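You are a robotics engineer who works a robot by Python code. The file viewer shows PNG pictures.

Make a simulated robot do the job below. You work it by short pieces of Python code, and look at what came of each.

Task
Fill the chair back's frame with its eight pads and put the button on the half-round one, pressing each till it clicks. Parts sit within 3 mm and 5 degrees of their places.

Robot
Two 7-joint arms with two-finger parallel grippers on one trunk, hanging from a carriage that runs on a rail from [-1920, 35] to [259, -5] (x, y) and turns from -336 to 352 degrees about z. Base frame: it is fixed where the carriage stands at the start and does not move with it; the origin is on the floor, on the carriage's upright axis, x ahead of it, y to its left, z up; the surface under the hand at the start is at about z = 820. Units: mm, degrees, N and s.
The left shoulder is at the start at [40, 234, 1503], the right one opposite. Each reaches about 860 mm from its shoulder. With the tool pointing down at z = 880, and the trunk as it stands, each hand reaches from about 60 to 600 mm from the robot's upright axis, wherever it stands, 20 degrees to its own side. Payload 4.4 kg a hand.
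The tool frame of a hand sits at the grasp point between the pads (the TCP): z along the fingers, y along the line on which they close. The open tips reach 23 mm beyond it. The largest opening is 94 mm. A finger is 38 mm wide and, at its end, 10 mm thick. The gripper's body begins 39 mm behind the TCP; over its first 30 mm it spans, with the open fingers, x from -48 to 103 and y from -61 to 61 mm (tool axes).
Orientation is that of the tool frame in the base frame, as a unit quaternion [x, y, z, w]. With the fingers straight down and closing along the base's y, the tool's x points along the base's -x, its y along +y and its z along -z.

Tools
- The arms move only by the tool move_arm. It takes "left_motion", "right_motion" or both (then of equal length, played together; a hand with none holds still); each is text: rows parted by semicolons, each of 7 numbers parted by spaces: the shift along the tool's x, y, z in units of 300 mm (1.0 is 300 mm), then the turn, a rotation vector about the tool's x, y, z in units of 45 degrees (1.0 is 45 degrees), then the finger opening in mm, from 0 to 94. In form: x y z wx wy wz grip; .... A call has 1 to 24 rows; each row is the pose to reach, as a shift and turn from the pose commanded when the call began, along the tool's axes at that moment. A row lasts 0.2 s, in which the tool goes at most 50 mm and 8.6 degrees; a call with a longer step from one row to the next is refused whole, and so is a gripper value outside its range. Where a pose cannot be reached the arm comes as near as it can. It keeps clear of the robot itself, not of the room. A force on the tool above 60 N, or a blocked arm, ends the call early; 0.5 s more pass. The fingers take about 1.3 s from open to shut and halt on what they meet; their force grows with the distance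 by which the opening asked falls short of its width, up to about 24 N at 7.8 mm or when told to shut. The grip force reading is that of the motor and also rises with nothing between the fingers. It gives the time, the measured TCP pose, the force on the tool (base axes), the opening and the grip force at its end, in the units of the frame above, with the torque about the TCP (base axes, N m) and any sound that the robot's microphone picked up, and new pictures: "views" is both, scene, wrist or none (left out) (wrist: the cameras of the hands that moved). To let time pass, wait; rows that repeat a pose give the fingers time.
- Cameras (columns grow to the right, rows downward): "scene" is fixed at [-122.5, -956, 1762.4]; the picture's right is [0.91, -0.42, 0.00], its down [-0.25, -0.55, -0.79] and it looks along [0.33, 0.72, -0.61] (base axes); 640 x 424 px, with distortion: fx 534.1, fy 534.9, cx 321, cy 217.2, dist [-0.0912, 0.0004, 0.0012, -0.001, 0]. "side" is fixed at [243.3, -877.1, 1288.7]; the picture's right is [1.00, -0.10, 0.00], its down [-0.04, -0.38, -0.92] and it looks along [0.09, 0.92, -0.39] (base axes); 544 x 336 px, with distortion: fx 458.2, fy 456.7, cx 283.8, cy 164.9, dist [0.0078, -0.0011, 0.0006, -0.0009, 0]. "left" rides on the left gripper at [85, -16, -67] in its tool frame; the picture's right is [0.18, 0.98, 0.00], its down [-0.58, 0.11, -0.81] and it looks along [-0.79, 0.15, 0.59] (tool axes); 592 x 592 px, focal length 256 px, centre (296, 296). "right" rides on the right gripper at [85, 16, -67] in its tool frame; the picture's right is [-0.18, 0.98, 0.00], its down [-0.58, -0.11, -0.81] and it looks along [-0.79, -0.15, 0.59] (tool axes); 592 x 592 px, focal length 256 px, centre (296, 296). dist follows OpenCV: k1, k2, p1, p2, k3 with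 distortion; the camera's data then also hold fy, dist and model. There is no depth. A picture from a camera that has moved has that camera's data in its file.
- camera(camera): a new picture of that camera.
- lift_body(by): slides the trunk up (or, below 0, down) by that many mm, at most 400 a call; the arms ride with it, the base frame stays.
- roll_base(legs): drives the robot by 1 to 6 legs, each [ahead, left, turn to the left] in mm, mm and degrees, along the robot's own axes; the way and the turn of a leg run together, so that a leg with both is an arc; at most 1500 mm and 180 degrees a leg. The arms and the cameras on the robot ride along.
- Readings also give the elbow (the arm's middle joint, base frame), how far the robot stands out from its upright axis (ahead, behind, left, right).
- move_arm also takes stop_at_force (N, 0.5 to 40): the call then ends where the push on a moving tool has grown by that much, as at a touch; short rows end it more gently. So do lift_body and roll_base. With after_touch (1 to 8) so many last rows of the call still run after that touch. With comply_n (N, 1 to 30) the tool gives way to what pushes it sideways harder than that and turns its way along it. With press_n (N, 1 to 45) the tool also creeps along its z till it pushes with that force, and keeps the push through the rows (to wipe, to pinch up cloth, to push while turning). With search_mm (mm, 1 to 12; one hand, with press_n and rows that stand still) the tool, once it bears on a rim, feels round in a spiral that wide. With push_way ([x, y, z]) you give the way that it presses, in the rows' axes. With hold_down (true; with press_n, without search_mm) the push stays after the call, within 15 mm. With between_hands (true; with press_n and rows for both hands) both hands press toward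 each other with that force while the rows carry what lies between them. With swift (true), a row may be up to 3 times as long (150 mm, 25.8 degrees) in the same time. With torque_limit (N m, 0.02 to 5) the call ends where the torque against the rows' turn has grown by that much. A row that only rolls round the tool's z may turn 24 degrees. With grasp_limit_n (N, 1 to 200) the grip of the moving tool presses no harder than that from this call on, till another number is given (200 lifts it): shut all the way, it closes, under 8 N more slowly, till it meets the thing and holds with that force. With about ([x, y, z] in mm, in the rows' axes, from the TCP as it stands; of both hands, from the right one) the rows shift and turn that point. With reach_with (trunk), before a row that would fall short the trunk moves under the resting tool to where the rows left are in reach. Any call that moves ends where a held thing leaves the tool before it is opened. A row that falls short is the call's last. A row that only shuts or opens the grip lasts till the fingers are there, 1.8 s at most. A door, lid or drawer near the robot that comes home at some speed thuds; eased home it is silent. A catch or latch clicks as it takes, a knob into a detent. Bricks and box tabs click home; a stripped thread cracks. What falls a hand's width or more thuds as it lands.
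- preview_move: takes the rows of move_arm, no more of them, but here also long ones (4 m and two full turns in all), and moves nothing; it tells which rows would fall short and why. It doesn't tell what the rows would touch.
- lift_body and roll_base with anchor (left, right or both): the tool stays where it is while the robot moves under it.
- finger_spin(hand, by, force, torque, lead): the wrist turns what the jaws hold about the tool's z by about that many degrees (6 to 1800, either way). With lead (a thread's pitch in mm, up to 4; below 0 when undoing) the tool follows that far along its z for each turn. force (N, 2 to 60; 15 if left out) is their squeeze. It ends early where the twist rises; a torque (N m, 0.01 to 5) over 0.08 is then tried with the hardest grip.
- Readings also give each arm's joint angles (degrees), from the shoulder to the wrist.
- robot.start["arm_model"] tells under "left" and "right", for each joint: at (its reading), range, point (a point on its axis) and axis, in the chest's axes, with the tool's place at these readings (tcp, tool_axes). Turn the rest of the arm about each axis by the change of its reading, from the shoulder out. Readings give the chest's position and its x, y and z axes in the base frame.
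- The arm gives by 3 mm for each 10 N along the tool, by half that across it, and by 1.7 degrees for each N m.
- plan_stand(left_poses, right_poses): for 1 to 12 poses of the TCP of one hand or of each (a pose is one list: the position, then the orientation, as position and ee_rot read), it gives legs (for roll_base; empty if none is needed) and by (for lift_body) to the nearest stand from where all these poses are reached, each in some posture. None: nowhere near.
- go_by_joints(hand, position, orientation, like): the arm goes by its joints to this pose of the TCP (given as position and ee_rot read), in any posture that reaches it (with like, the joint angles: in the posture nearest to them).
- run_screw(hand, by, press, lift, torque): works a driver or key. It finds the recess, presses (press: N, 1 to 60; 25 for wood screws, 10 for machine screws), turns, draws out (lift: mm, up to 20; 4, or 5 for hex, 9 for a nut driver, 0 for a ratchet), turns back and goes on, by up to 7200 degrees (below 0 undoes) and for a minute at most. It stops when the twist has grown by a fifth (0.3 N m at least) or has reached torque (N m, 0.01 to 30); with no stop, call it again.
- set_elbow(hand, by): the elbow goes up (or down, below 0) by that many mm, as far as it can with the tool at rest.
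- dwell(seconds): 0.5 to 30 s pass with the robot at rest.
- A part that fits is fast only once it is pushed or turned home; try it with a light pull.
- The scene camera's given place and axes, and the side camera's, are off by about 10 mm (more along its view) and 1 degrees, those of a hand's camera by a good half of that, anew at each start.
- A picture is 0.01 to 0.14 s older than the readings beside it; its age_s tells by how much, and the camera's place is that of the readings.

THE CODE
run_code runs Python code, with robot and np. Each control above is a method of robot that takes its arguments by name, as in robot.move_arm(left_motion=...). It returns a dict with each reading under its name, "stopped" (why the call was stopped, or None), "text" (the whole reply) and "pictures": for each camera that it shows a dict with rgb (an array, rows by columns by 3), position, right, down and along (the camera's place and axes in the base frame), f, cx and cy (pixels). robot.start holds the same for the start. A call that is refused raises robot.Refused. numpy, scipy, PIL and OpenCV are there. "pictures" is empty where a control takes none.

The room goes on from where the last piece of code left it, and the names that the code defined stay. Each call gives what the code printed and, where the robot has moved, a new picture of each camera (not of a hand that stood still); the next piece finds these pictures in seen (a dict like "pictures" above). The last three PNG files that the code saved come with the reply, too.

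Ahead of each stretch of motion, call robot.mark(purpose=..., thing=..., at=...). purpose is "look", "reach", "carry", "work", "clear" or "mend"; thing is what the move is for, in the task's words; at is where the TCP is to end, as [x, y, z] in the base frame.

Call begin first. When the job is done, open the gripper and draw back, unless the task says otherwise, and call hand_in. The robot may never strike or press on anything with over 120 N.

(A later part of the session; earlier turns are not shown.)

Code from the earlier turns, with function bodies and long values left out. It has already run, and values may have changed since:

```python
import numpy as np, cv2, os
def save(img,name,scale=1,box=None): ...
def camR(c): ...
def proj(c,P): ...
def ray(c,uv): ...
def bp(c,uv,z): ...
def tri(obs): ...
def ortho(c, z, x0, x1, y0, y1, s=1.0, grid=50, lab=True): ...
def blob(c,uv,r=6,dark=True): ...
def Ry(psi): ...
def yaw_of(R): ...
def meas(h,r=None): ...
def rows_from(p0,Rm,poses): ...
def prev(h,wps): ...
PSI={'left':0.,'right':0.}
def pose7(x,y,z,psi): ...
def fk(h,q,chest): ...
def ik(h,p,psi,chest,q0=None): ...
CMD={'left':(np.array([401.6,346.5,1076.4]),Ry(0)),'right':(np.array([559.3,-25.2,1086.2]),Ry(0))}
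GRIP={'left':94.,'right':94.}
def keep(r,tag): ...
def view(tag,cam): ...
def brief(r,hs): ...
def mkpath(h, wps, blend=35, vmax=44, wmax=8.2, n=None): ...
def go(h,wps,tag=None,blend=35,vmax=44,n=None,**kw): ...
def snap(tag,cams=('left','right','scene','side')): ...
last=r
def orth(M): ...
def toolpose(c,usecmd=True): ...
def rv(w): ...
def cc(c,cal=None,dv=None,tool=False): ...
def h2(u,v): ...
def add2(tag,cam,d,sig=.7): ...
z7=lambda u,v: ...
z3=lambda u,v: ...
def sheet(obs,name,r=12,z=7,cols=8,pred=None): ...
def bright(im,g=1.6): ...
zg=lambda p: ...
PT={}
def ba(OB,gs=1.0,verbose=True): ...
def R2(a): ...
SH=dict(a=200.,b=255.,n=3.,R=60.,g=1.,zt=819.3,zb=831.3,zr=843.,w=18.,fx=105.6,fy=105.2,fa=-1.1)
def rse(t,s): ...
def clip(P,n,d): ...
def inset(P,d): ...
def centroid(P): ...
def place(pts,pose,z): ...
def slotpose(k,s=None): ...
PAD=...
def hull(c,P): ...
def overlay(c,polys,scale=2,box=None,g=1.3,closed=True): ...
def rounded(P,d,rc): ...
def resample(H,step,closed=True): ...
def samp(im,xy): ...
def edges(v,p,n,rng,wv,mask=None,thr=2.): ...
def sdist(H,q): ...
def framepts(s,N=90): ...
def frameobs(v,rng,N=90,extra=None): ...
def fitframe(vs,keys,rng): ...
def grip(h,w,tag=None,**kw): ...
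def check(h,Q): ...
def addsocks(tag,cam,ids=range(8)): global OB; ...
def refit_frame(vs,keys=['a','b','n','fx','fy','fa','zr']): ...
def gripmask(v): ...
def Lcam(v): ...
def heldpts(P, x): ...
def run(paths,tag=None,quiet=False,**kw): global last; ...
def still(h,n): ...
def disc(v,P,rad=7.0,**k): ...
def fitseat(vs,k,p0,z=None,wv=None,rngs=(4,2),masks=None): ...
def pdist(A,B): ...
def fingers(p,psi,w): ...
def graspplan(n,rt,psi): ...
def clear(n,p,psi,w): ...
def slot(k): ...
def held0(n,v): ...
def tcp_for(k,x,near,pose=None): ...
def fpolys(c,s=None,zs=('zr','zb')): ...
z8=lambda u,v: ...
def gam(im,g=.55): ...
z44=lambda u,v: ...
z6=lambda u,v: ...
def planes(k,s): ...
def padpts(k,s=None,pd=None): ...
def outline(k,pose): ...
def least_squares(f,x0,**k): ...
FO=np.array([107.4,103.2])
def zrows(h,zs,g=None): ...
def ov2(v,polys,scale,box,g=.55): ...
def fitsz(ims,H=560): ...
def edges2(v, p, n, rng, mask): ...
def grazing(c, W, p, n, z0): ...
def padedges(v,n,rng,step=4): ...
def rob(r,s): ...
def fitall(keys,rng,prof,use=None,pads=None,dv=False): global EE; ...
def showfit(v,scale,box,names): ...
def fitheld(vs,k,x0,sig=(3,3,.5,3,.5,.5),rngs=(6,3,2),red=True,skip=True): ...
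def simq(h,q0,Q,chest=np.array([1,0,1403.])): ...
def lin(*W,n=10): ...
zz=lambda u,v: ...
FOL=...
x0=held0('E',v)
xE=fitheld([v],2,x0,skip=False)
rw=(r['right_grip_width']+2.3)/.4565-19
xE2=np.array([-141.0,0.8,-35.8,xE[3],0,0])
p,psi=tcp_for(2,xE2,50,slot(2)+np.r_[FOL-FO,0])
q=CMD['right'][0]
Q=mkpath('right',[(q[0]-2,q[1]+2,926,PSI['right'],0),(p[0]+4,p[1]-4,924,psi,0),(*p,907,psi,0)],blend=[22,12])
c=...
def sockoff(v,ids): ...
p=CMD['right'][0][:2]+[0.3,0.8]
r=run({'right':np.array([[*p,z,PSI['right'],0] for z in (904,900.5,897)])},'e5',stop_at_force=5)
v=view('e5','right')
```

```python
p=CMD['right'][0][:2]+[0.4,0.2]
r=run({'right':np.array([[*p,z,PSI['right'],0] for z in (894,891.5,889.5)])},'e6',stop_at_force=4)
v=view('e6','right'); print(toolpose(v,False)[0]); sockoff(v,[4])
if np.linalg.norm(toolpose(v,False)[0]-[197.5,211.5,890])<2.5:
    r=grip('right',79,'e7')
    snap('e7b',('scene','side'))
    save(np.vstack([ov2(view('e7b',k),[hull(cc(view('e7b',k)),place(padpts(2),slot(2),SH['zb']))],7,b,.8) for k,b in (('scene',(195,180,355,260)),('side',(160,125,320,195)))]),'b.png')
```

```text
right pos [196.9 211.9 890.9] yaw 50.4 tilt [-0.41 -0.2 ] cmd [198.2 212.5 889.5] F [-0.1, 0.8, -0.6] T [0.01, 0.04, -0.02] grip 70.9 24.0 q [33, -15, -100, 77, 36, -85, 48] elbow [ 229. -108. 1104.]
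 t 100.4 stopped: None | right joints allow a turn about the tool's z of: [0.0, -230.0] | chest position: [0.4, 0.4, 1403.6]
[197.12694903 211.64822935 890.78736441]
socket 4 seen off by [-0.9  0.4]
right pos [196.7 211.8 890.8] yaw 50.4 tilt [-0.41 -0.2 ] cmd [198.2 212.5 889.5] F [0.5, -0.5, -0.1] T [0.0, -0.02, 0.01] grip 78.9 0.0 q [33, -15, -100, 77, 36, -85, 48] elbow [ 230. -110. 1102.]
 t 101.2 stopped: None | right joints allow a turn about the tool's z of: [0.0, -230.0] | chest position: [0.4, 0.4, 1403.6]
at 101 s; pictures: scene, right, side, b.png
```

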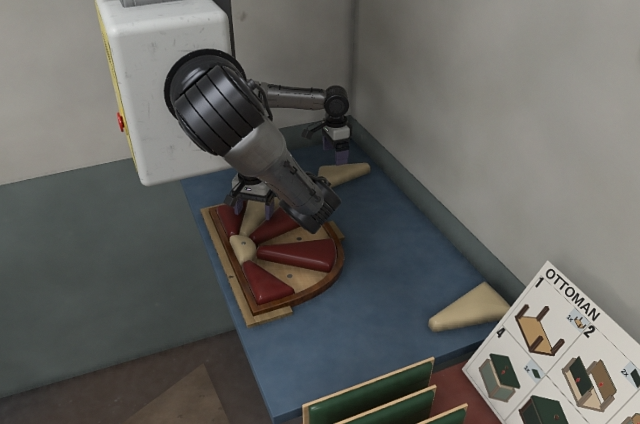

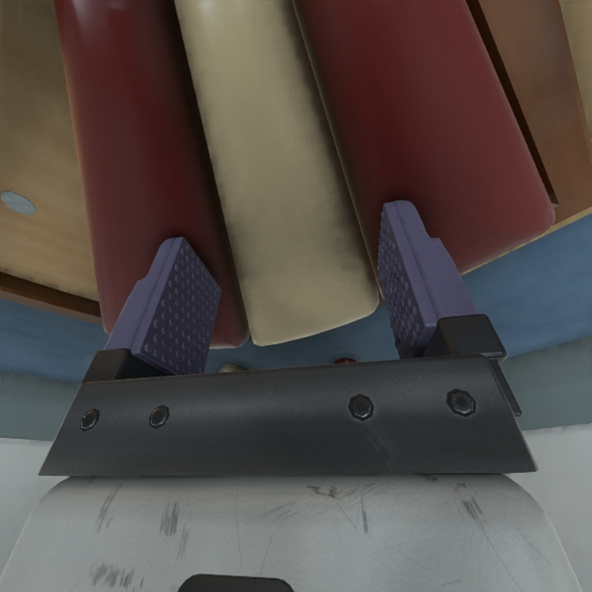

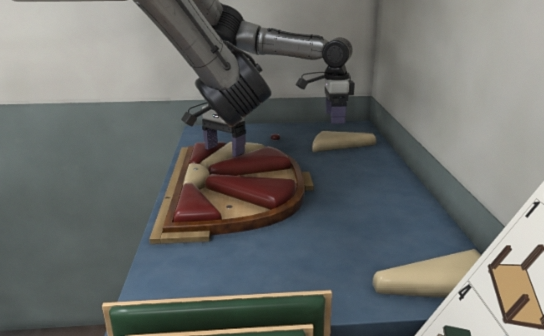

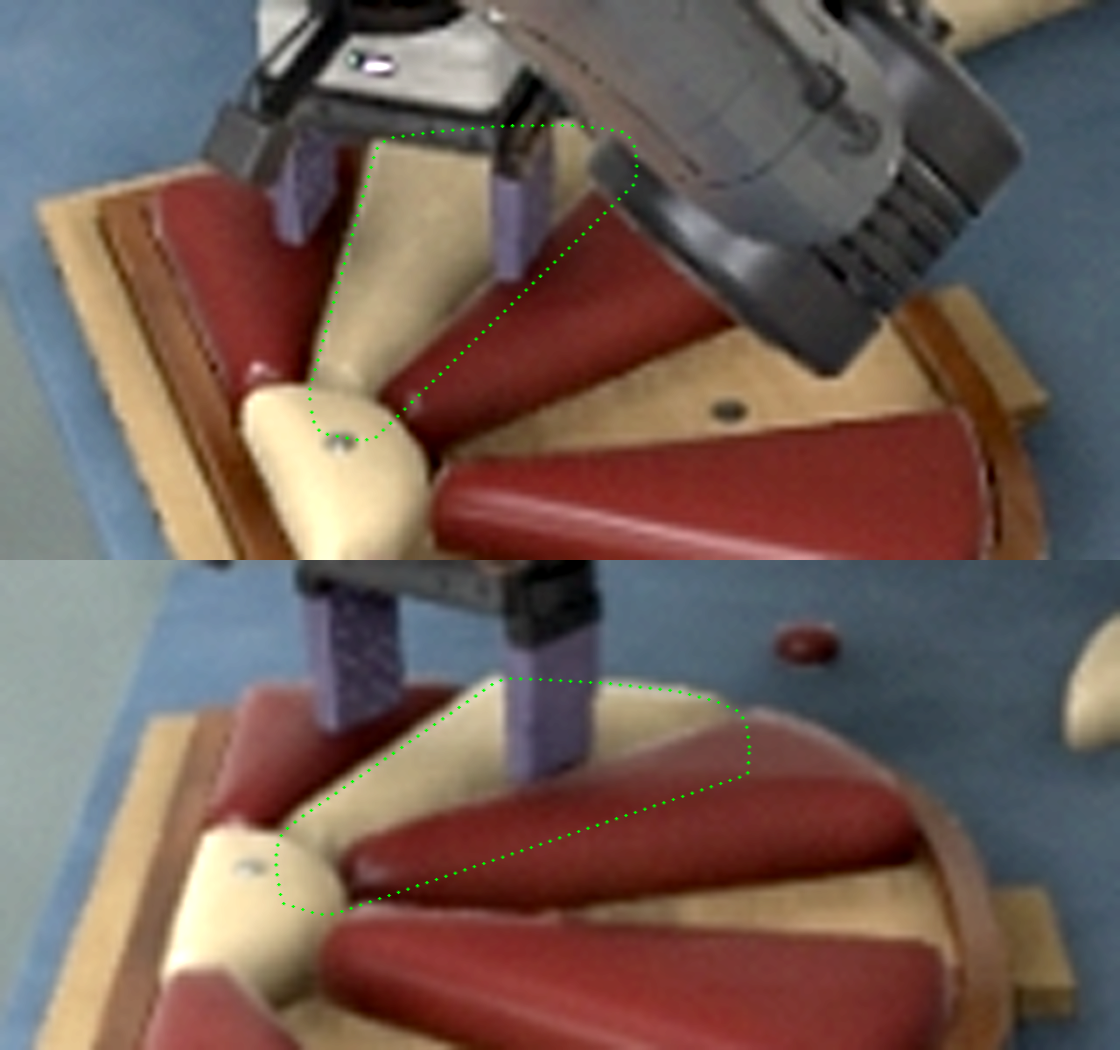

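```python
def resync(h,tags,f=1.):
    e=np.mean([toolpose(view(t,h),False)[0]-view(t,h)['cp'] for t in tags],0); CMD[h]=(CMD[h][0]+f*e,CMD[h][1]); print('resync',e.round(1))
resync('right',['e6','e7'])
def toppress(h,xy,thing,tag):
    robot.mark(purpose='work',thing=thing,at=[*xy,889])
    a=CMD[h][0][:2]; ps=PSI[h]
    r=run({h:np.array([[*(a+.3*(xy-a)),895.5,ps,GRIP[h]-10],[*(a+.7*(xy-a)),896,ps,0],[*xy,895.5,ps,0],[*xy,895.5,ps,0]])})
    r=run({h:np.array([[*xy,z,ps,0] for z in (892,889,886,883.5)])},tag)
    return r
r=toppress('right',PT['s2'][:2]-3*R2(50)[:,0],'cream pad (second from left)','e8')
```

```text
resync [-1.2 -0.9  1.2]
right pos [212.1 225.  896. ] yaw 50.4 tilt [-0.21 -0.1 ] cmd [211.1 225.3 895.5] F [0.2, -0.6, -0.2] T [0.0, 0.01, -0.01] grip 0.0 17.5 q [40, -18, -106, 73, 44, -81, 52] elbow [ 259.  -91. 1131.]
 t 102.7 stopped: None | right joints allow a turn about the tool's z of: [0.0, -230.0] | chest position: [-0.7, 1.0, 1403.2]
right pos [210.  224.6 888.9] yaw 50.6 tilt [-0.15  0.05] cmd [211.1 225.3 883.5] F [0.1, -4.9, 13.6] T [-0.01, 0.0, -0.02] grip 0.0 17.4 q [43, -19, -111, 72, 48, -77, 54] elbow [ 266.  -83. 1146.]
 t 103.8 stopped: None | right joints allow a turn about the tool's z of: [0.0, -40.0] | chest position: [-0.6, 0.7, 1403.6] | heard: snap
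at 104 s; pictures: scene, right, side
```

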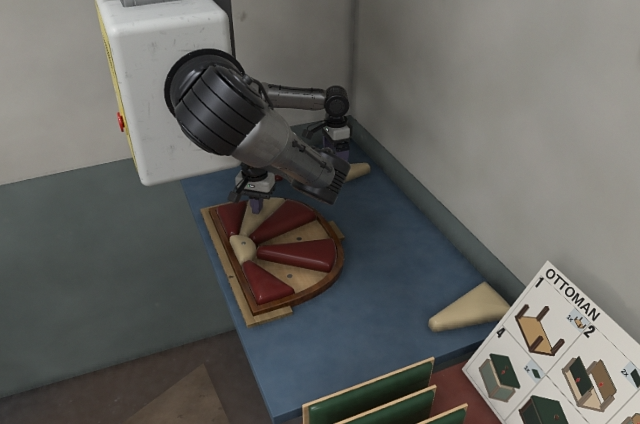

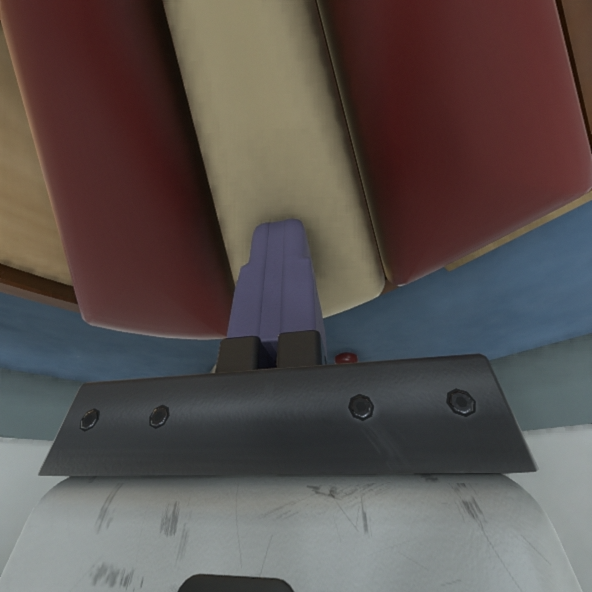

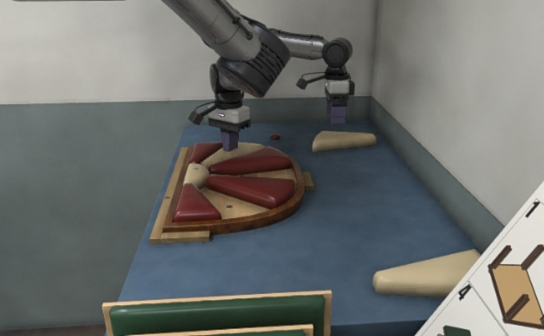

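```python
psi=PAD['G'][1][2]; p,w=graspplan('G',155,psi); print(p,w,centroid(planes(4,SH)))
q=CMD['right'][0]
Q=mkpath('right',[(q[0]+2,q[1]-3,928,PSI['right'],12),(p[0]-28,p[1]+4,930,psi,92),(p[0]-20,p[1],908,psi,92)],blend=[25,12])
o=simq('right',last['right_joint angles'],np.vstack([Q,[*p,856,psi,92]])); print(o[-4:].round())
ed=lin((457,-413,796),(601,-422,1066),n=30)
for qq in o[-4:]:
    pts=fk('right',qq[:7],np.array([0,0,1403.]))[2]; arm=lin(pts[3],pts[4],pts[5],pts[6]); print('to sheet',np.linalg.norm(arm[:,None]-ed[None],axis=2).min().round())
if check('right',np.vstack([Q,[*p,856,psi,92]])):
    robot.mark(purpose='reach',thing='middle cream pad',at=[*p,856.5])
    r=run({'right':Q},'g1'); old=PAD['G'][1].copy()
    for rng in (6,3): rep=fitall([],rng,False,use={('g1','right'):'G'})
    print(old.round(1),PAD['G'][1].round(1),toolpose(view('g1','right'),False)[0])
    save(showfit(('g1','right'),2.5,(130,0,460,360),'G'),'a.png')
```

```text
[ 540.55838528 -302.653844  ] 79.42872908777218 [174.21379349   0.        ]
[[  58.   43.  -95.   88.   66.  -64.   47.  290. -468. 1246.]
 [  58.   44.  -93.   82.   69.  -63.   43.  288. -472. 1249.]
 [  57.   42.  -93.   77.   70.  -61.   40.  291. -462. 1240.]
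 [  54.   35.  -93.   61.   73.  -56.   32.  303. -421. 1209.]]
to sheet 181.0
to sheet 139.0
to sheet 126.0
to sheet 116.0
preview: every row is in reach
right pos [ 521.7 -302.6  907.1] yaw 1.1 tilt [-0.34 -0.  ] cmd [ 520.6 -302.7  908. ] F [0.3, 0.8, 0.2] T [-0.02, -0.01, -0.02] grip 91.8 0.1 q [57, 42, -93, 76, 70, -61, 39] elbow [ 292. -460. 1238.]
 t 107.4 stopped: None | right joints allow a turn about the tool's z of: [140.0, -210.0] | chest position: [-0.7, 0.9, 1403.7]
[ 385.6 -305.4    1. ] [ 382.4 -306.     1.2] [ 521.58810214 -302.0607113   907.38422454]
at 107 s; pictures: scene, right, side, a.png
```

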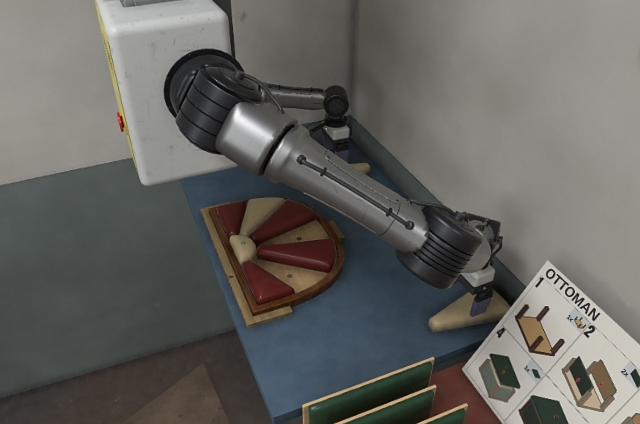

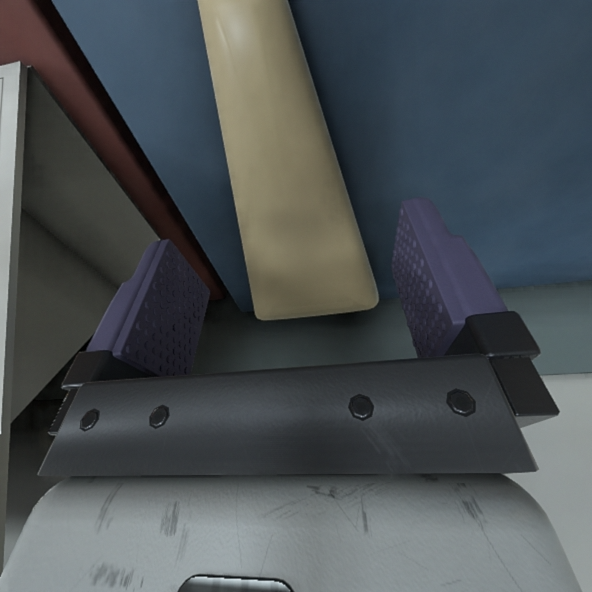

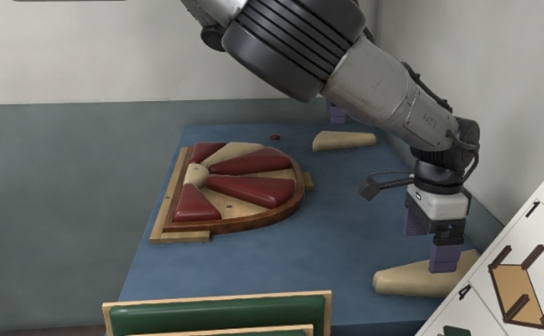

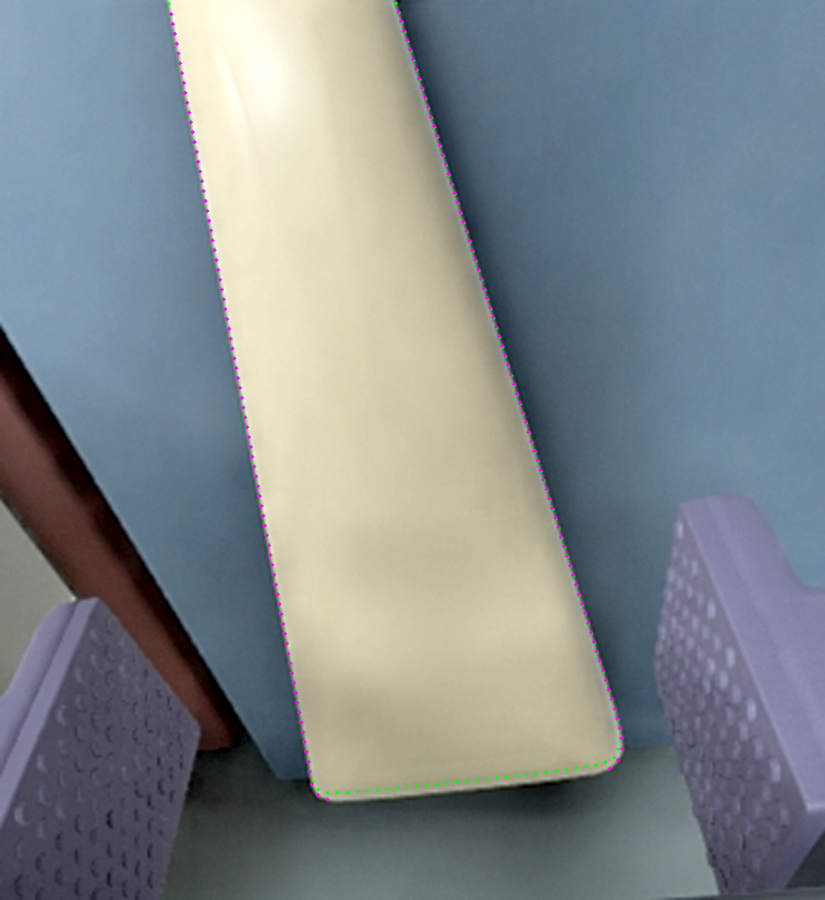

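```python
PAD['G'][1]=np.array([384.5,-305.8,1.1]); psi=1.1; p,w=graspplan('G',155,psi); print(p,w)
r=go('right',[(*p,885,psi,92),(*p,856.3,psi,92)],vmax=18,blend=12)
r=grip('right',0,'g3'); v=view('g3','right'); c=cc(v); print(c['P'],yaw_of(c['R']))
x0=held0('G',v); print(x0.round(2))
xG=fitheld([v],4,x0,skip=False); rw=(r['right_grip_width']+2.3)/.4565-19; print('from width',rw)
if abs(rw-156)<5 and abs(r['right_wrist_force'][2])<4:
    xG2=np.array([-(rw-xG[0])/2+.3,0,-35.6,xG[3],0,0]); xG2[1]=(xG[1]-(rw+19)*np.radians(xG2[3]))/2
    p,psi=tcp_for(4,xG2,0,slot(4)+np.r_[FOL-FO,0]); print(xG2,p,psi); pG=p
    q=CMD['right'][0]
    Q=mkpath('right',[(q[0]-4,q[1]+4,926,PSI['right'],0),(p[0]+3,p[1]-4,924,psi,0),(*p,905,psi,0)],blend=[22,12])
    if check('right',np.vstack([Q,[*p,885,psi,0]])):
        robot.mark(purpose='carry',thing='middle cream pad',at=[*p,891])
        r=run({'right':Q},'g4'); PADG=PAD.pop('G')
        v=view('g4','right'); c=cc(v); print(toolpose(v,False)[0],yaw_of(c['R'])); xG3=fitheld([v],4,xG,skip=False,sig=(3,3,.5,3,3,.5),rngs=(4,2))
        save(ov2(v,[hull(Lcam(v),heldpts(padpts(4),xG)),hull(c,place(padpts(5),slot(5),SH['zb'])),hull(c,place(padpts(3),slot(3),SH['zb']))],2.4,(0,0,592,400),.8),'a.png')
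```

```text
[ 539.47143538 -302.82439643] 79.42872908777218
right pos [ 541.  -304.   855.7] yaw 1.1 tilt [-0.34 -0.  ] cmd [ 539.5 -302.8  856.3] F [0.1, -0.2, -0.6] T [-0.02, 0.0, 0.01] grip 91.8 0.0 q [53, 34, -92, 60, 72, -56, 31] elbow [ 301. -421. 1209.]
 t 108.7 stopped: None | right joints allow a turn about the tool's z of: [140.0, -200.0] | chest position: [-0.8, 1.1, 1403.6]
right pos [ 541.1 -304.2  855.8] yaw 1.0 tilt [-0.23 -0.  ] cmd [ 539.5 -302.8  856.3] F [0.0, 0.7, -0.3] T [-0.01, 0.0, -0.01] grip 78.4 23.9 q [53, 34, -92, 61, 72, -56, 31] elbow [ 302. -424. 1208.]
 t 109.9 stopped: None | right joints allow a turn about the tool's z of: [140.0, -200.0] | chest position: [-0.7, 1.0, 1403.6]
[ 541.02325401 -304.06078812  856.08841722] 1.0739964563306377
[-156.53    1.19  -35.39    0.03    0.      0.  ]
held [-155.96    0.45  -35.33   -0.06   -0.24   -0.03] n 154 rms 0.17
from width 157.77984665936472
[-156.57013287    0.3169601   -35.6          -0.05911719    0.            0.        ] [263.73273952  99.66147052] -1.140882805926613
preview: every row is in reach
right pos [265.8  99.  904.6] yaw -1.1 tilt [0.12 0.11] cmd [263.7  99.7 905. ] F [0.6, -0.6, -0.7] T [0.0, -0.02, 0.0] grip 78.4 23.7 q [44, 3, -101, 94, 42, -83, 100] elbow [ 294. -223. 1129.]
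 t 113.1 stopped: None | right joints allow a turn about the tool's z of: [120.0, -300.0] | chest position: [-0.0, -1.4, 1404.7]
[264.82182432  99.09174591 905.27932116] -1.114951772001543
held [-156.38    0.1   -35.28    0.07   -0.58   -0.03] n 154 rms 0.07
at 113 s; pictures: scene, right, side, a.png
```

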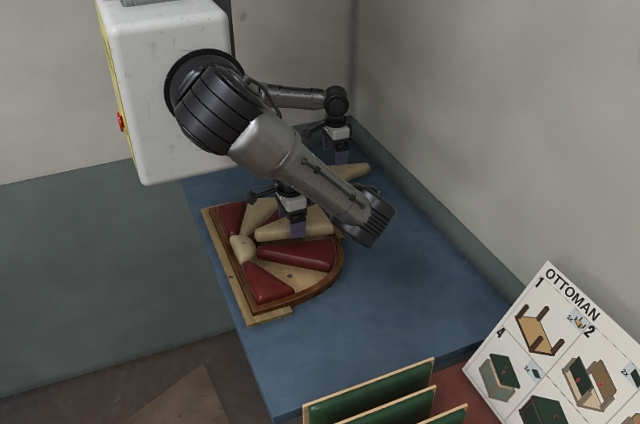

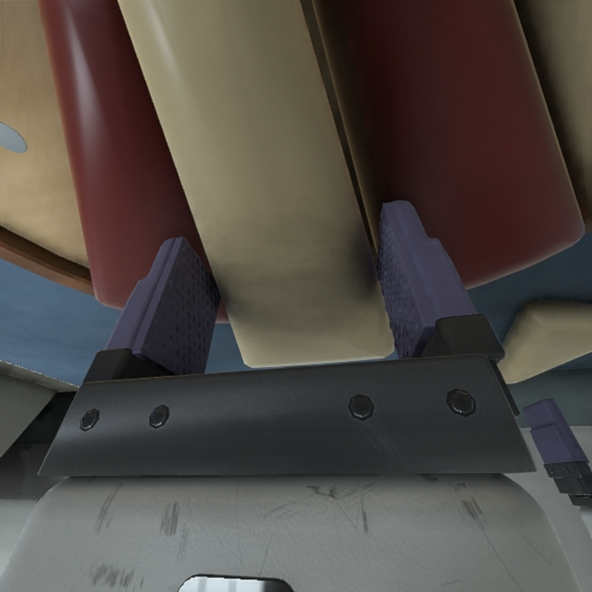

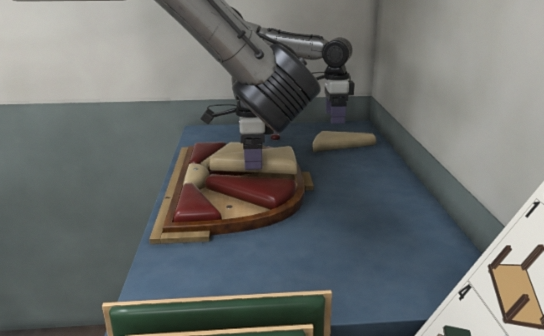

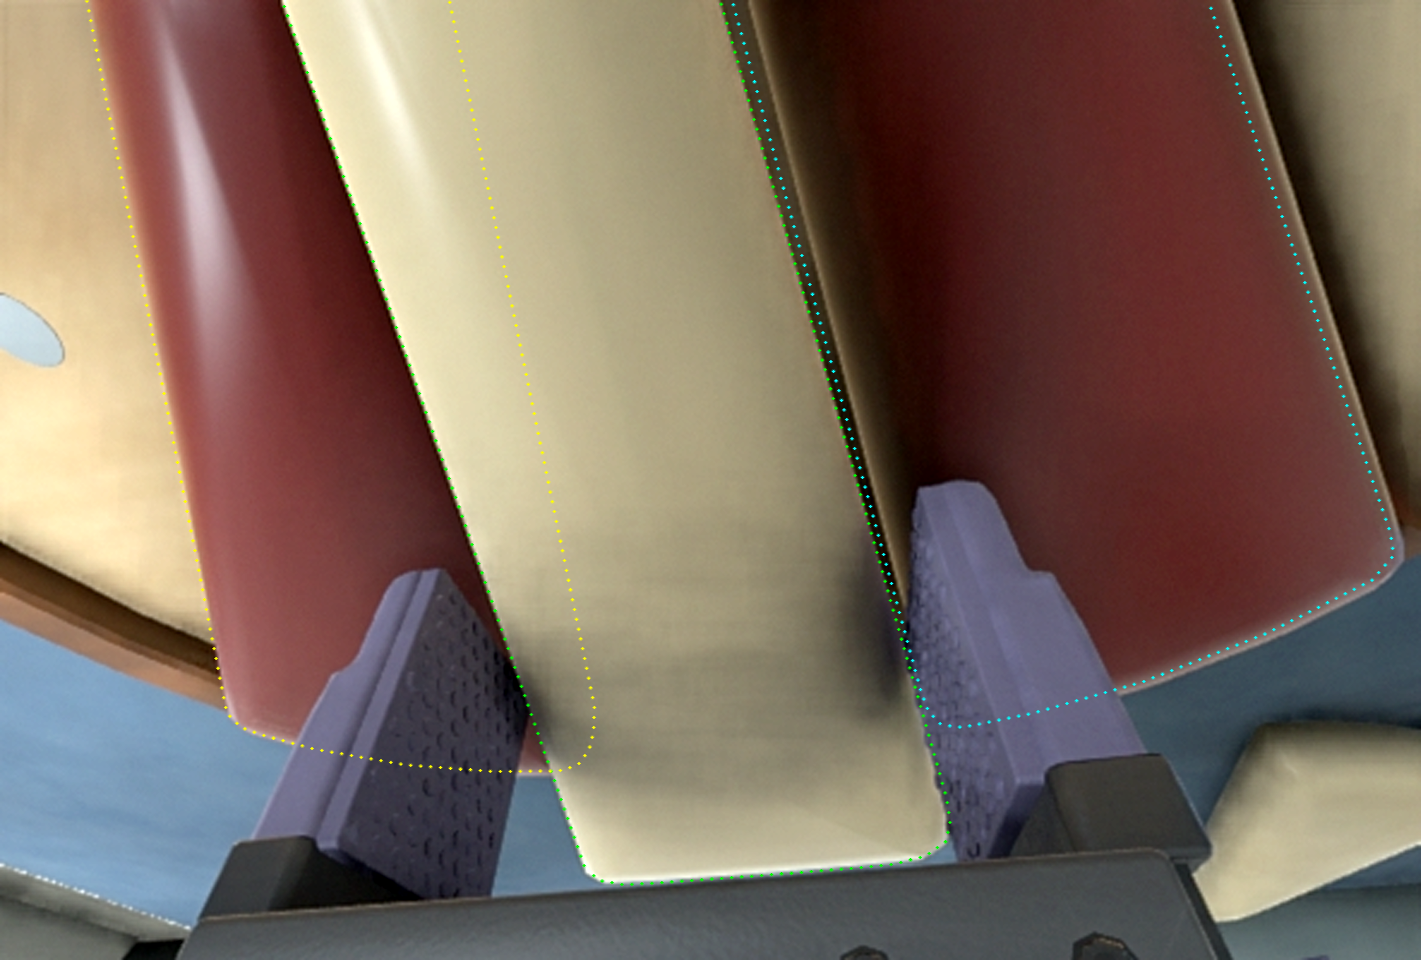

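```python
resync('right',['g3','g4'],.9)
p=pG+[0.2,0.4]
r=run({'right':np.array([[*p,z,PSI['right'],0] for z in (902,898,894,891.5,890.3)])},'g6',stop_at_force=4)
v=view('g6','right'); e=toolpose(v,False)[0]; print(e,p)
if np.linalg.norm(e-[*p,890.3])<2.0:
    r=grip('right',86,'g7')
    snap('g7b',('scene','side'))
    save(np.vstack([ov2(view('g7b',k),[hull(cc(view('g7b',k)),place(padpts(4),slot(4),SH['zb']))],7,b,.8) for k,b in (('scene',(195,195,355,275)),('side',(160,135,320,205)))]),'b.png')
```

```text
resync [ 1.3 -0.9  0. ]
right pos [263.8 100.  889.3] yaw -1.0 tilt [0.12 0.11] cmd [263.9 100.1 890.3] F [-0.6, 0.6, -0.5] T [0.0, 0.0, -0.01] grip 78.4 23.7 q [42, 2, -102, 92, 41, -82, 100] elbow [ 291. -217. 1122.]
 t 114.4 stopped: None | right joints allow a turn about the tool's z of: [120.0, -300.0] | chest position: [0.2, -1.3, 1404.7]
[263.87371999 100.90550119 890.12809887] [263.93273952 100.06147052]
right pos [263.8 100.  889.3] yaw -1.0 tilt [0.12 0.11] cmd [263.9 100.1 890.3] F [0.0, -0.7, -0.3] T [-0.02, 0.01, 0.01] grip 86.2 0.0 q [42, 2, -102, 92, 41, -82, 100] elbow [ 291. -217. 1122.]
 t 115.2 stopped: None | right joints allow a turn about the tool's z of: [120.0, -300.0] | chest position: [0.2, -1.3, 1404.7]
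at 115 s; pictures: scene, right, side, b.png
```

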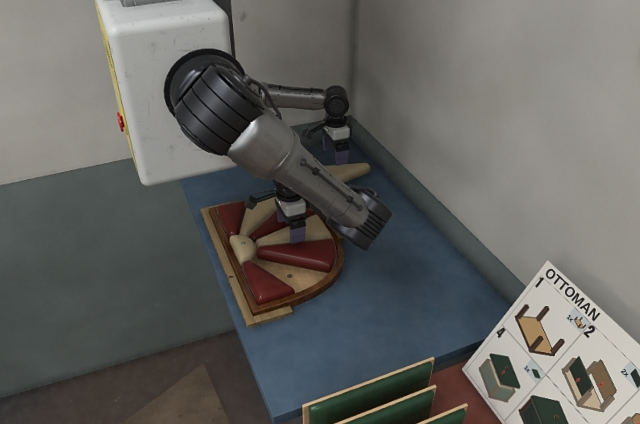

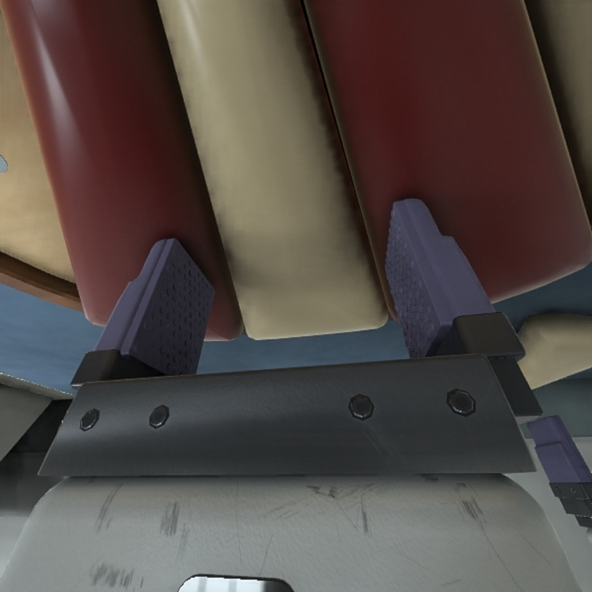

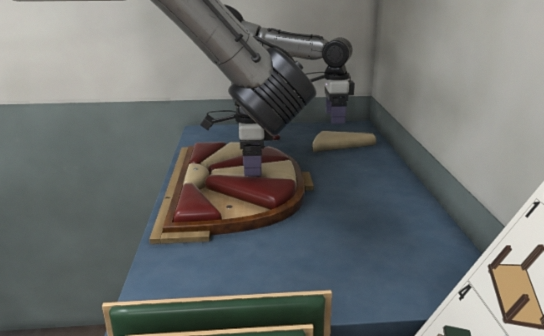

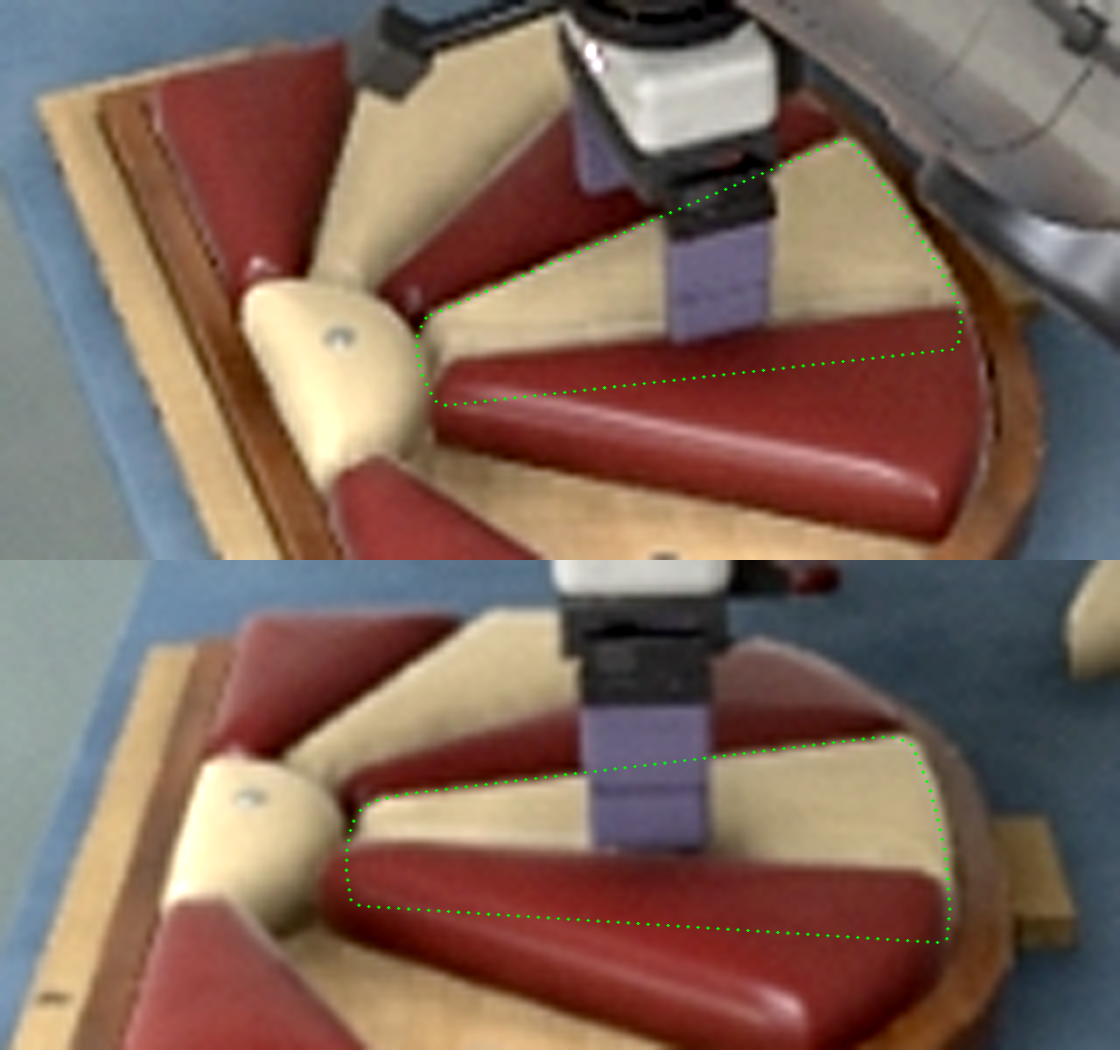

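```python
r=toppress('right',PT['s4'][:2]-[3,0],'middle cream pad','g8')
```

```text
right pos [280.3 101.6 896. ] yaw -1.1 tilt [-0.   -0.23] cmd [281.1  99.9 895.5] F [-0.1, 0.4, -0.1] T [-0.01, 0.0, 0.0] grip 0.0 18.7 q [44, 2, -100, 90, 43, -82, 98] elbow [ 295. -220. 1130.]
 t 116.5 stopped: None | right joints allow a turn about the tool's z of: [120.0, -300.0] | chest position: [0.2, -1.3, 1404.7]
right pos [280.4 100.5 888.7] yaw -1.1 tilt [-0.12 -0.23] cmd [281.1  99.9 883.5] F [-4.0, -3.3, 14.4] T [-0.1, -0.03, -0.03] grip 0.0 19.4 q [43, 2, -101, 89, 43, -81, 97] elbow [ 290. -215. 1124.]
 t 117.5 stopped: None | right joints allow a turn about the tool's z of: [120.0, -290.0] | chest position: [0.1, -1.5, 1404.9] | heard: snap
at 118 s; pictures: scene, right, side
```

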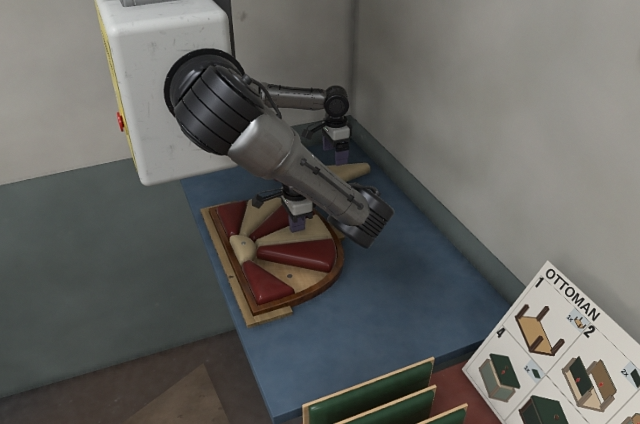

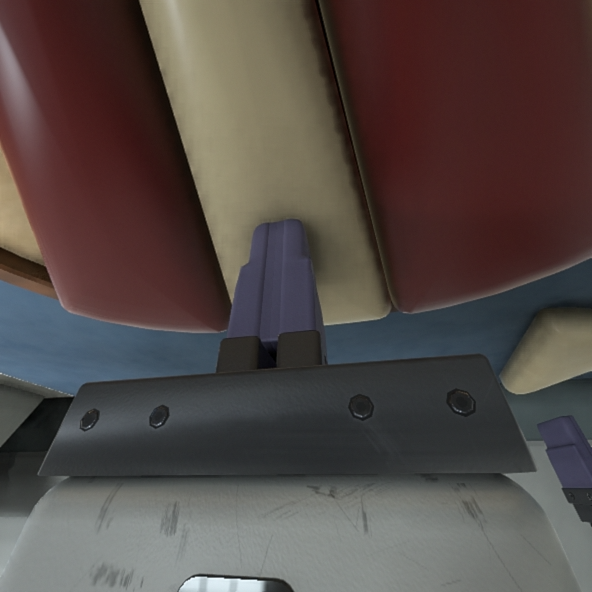

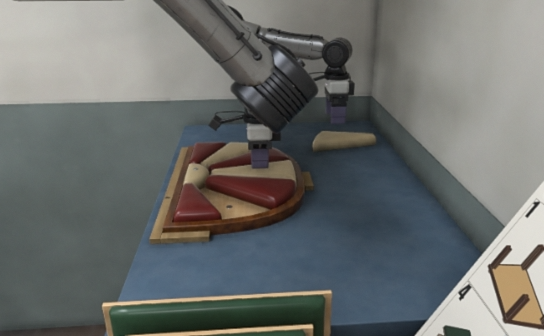

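```python
q=CMD['right'][0]
Q=mkpath('right',[(q[0]+3,q[1]-4,945,PSI['right'],15),(480,-170,1020,0,94)],blend=35)
if check('right',Q):
    robot.mark(purpose='clear',thing='middle cream pad',at=[480,-170,1020])
    r=run({'right':Q})
psi=PAD['B'][1][2]-180; p,w=graspplan('B',144,psi); print(p,w)
robot.mark(purpose='reach',thing='cream pad (second from right)',at=[*p,856.5])
r=go('left',[(*p,888,psi,88),(*p,856.5,psi,88)],vmax=22,blend=14)
r=grip('left',0,'b3'); v=view('b3','left'); c=cc(v); print(c['P'],yaw_of(c['R']))
x0=held0('B',v); print(x0.round(2))
xB=fitheld([v],6,x0,skip=False); rw=(r['left_grip_width']+2.3)/.4565-19; print('from width',rw)
xB2=np.array([(rw+xB[0])/2-.3,0,-35.8,xB[3],0,0]); xB2[1]=(xB[1]+(rw+19)*np.radians(xB2[3]-180))/2
q=CMD['left'][0]
for near in (127,-233):
    p,psi=tcp_for(6,xB2,near,slot(6)+np.r_[FOL-FO,0]); print(p,psi)
    Q=mkpath('left',[(q[0]-4,q[1]-3,928,PSI['left'],0),(p[0]+3,p[1]+3,926,psi,0),(*p,885,psi,0)],blend=[22,12])
    check('left',Q); o=simq('left',last['left_joint angles'],Q); print(len(Q),o[-1].round(),o[:,8].max())
```

```text
preview: every row is in reach
right pos [ 481.5 -168.4 1016.8] yaw -0.2 tilt [-0.34  0.23] cmd [ 480. -170. 1020.] F [-0.5, 0.0, 0.0] T [0.0, 0.0, 0.04] grip 93.8 0.0 q [62, 38, -88, 100, 66, -78, 64] elbow [ 315. -442. 1256.]
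 t 119.9 stopped: None | right joints allow a turn about the tool's z of: [140.0, -240.0] | chest position: [0.3, 0.0, 1404.6]
[537.42379547 346.22258429] 74.40737265118887
left pos [538.9 344.8 856.3] yaw -2.2 tilt [ 0.11 -0.35] cmd [537.4 346.2 856.5] F [0.0, 0.3, 0.1] T [0.0, -0.04, 0.01] grip 88.0 0.1 q [31, 29, -40, 59, 43, -74, 12] elbow [ 233.  399. 1130.]
 t 121.4 stopped: None | left joints allow a turn about the tool's z of: [190.0, -210.0] | chest position: [0.3, 0.0, 1404.6]
left pos [536.9 346.  856.6] yaw -2.2 tilt [ 0.11 -0.35] cmd [537.4 346.2 856.5] F [0.3, -0.2, 1.3] T [0.02, 0.01, 0.01] grip 74.0 23.9 q [31, 29, -40, 59, 43, -74, 12] elbow [ 234.  402. 1132.]
 t 122.6 stopped: None | left joints allow a turn about the tool's z of: [190.0, -210.0] | chest position: [0.3, 0.0, 1404.6]
[537.33675717 345.70476692 856.35081575] -2.2186010718625786
[144.07   1.19 -35.65 180.27   0.     0.  ]
held [145.72  -0.17 -34.97 180.04  -0.01  -0.01] n 182 rms 0.29
from width 148.14129244249725
[196.02372352 -13.6665482 ] 127.33236992137773
preview: every row is in reach
19 [ -22.   -7.  -38.  109.  -18.  -95.  160.  -74.  171. 1051.] 430.90278060896253
[196.02372352 -13.6665482 ] -232.66763007862227
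preview: every row is in reach
32 [  41.   14. -109.  109.   34.  -82. -125.  276.  296. 1116.] 456.7603246299301
at 123 s; pictures: scene, right, left, side
```

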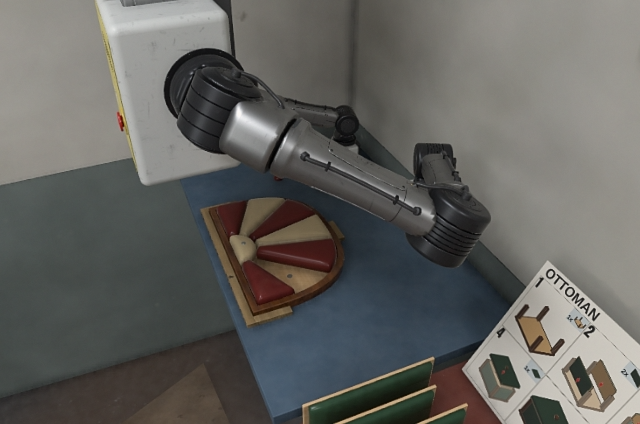

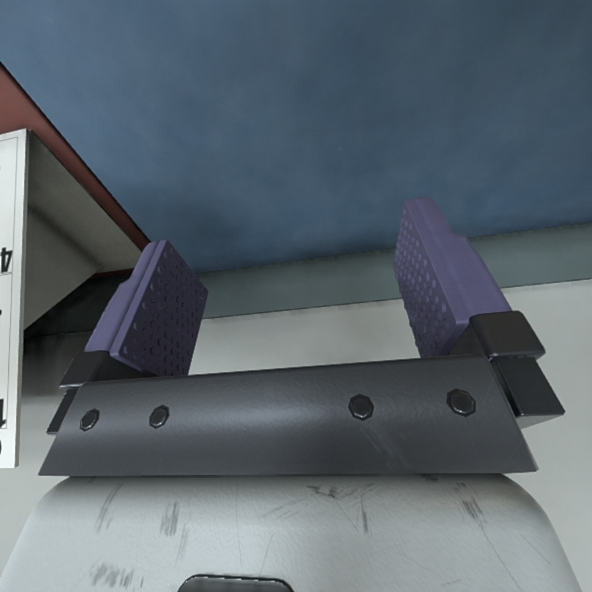

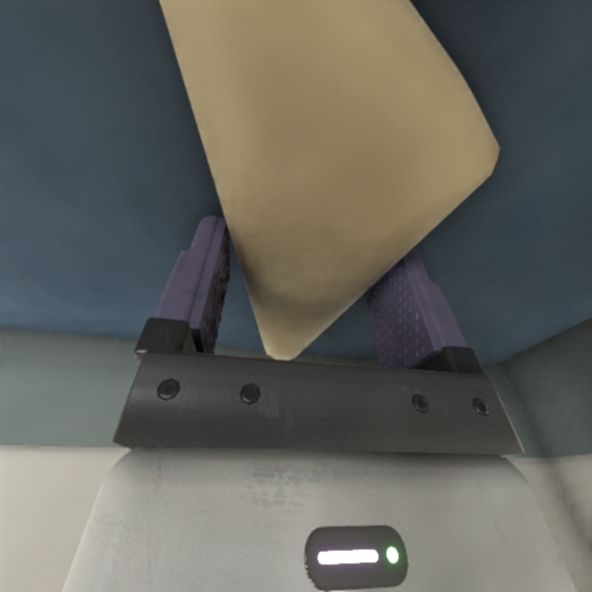

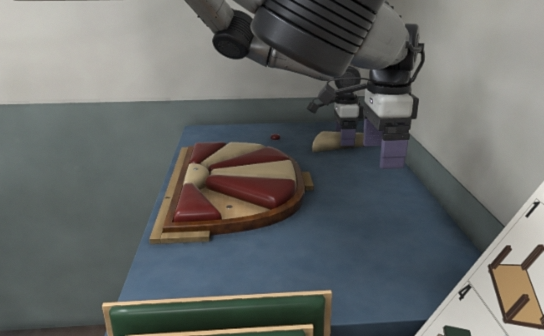

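```python
p,psi=tcp_for(6,xB2,127,slot(6)+np.r_[FOL-FO,0]); pB=p
okm=check('left',mkpath('left',[(q[0]-4,q[1]-3,928,PSI['left'],0),(p[0]+3,p[1]+3,926,psi+10,0),(p[0]+12,p[1]-14,883,psi+10,0)],blend=[22,12]))
Q=mkpath('left',[(q[0]-4,q[1]-3,926,PSI['left'],0),(p[0]+3,p[1]+3,924,psi,0),(*p,906,psi,0)],blend=[22,12])
if okm and check('left',Q):
    robot.mark(purpose='carry',thing='cream pad (second from right)',at=[*p,890.5])
    r=run({'left':Q},'b4'); PADB=PAD.pop('B')
    v=view('b4','left'); c=cc(v); print(toolpose(v,False)[0],yaw_of(c['R'])); xB3=fitheld([v],6,xB,skip=False,sig=(3,3,.5,3,3,.5),rngs=(4,2))
    save(ov2(v,[hull(Lcam(v),heldpts(padpts(6),xB)),hull(c,place(padpts(5),slot(5),SH['zb'])),hull(c,place(padpts(7),slot(7),SH['zb']))],2.4,(0,0,592,400),.8),'a.png')
```

```text
preview: every row is in reach
preview: every row is in reach
left pos [196.7 -13.1 905.5] yaw 127.1 tilt [-0.1   0.05] cmd [196.  -13.7 906. ] F [0.2, -1.1, -0.6] T [0.02, 0.0, 0.0] grip 74.0 23.9 q [-23, -8, -37, 112, -20, -97, 157] elbow [ -76.  163. 1054.]
 t 126.9 stopped: None | left joints allow a turn about the tool's z of: [360.0, 0.0] | chest position: [-0.3, 0.6, 1404.9]
[197.16400997 -13.50080865 904.43471989] 127.0100732666293
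held [145.68  -0.51 -34.77 179.95  -0.17  -0.02] n 168 rms 0.27
at 127 s; pictures: scene, left, side, a.png
```

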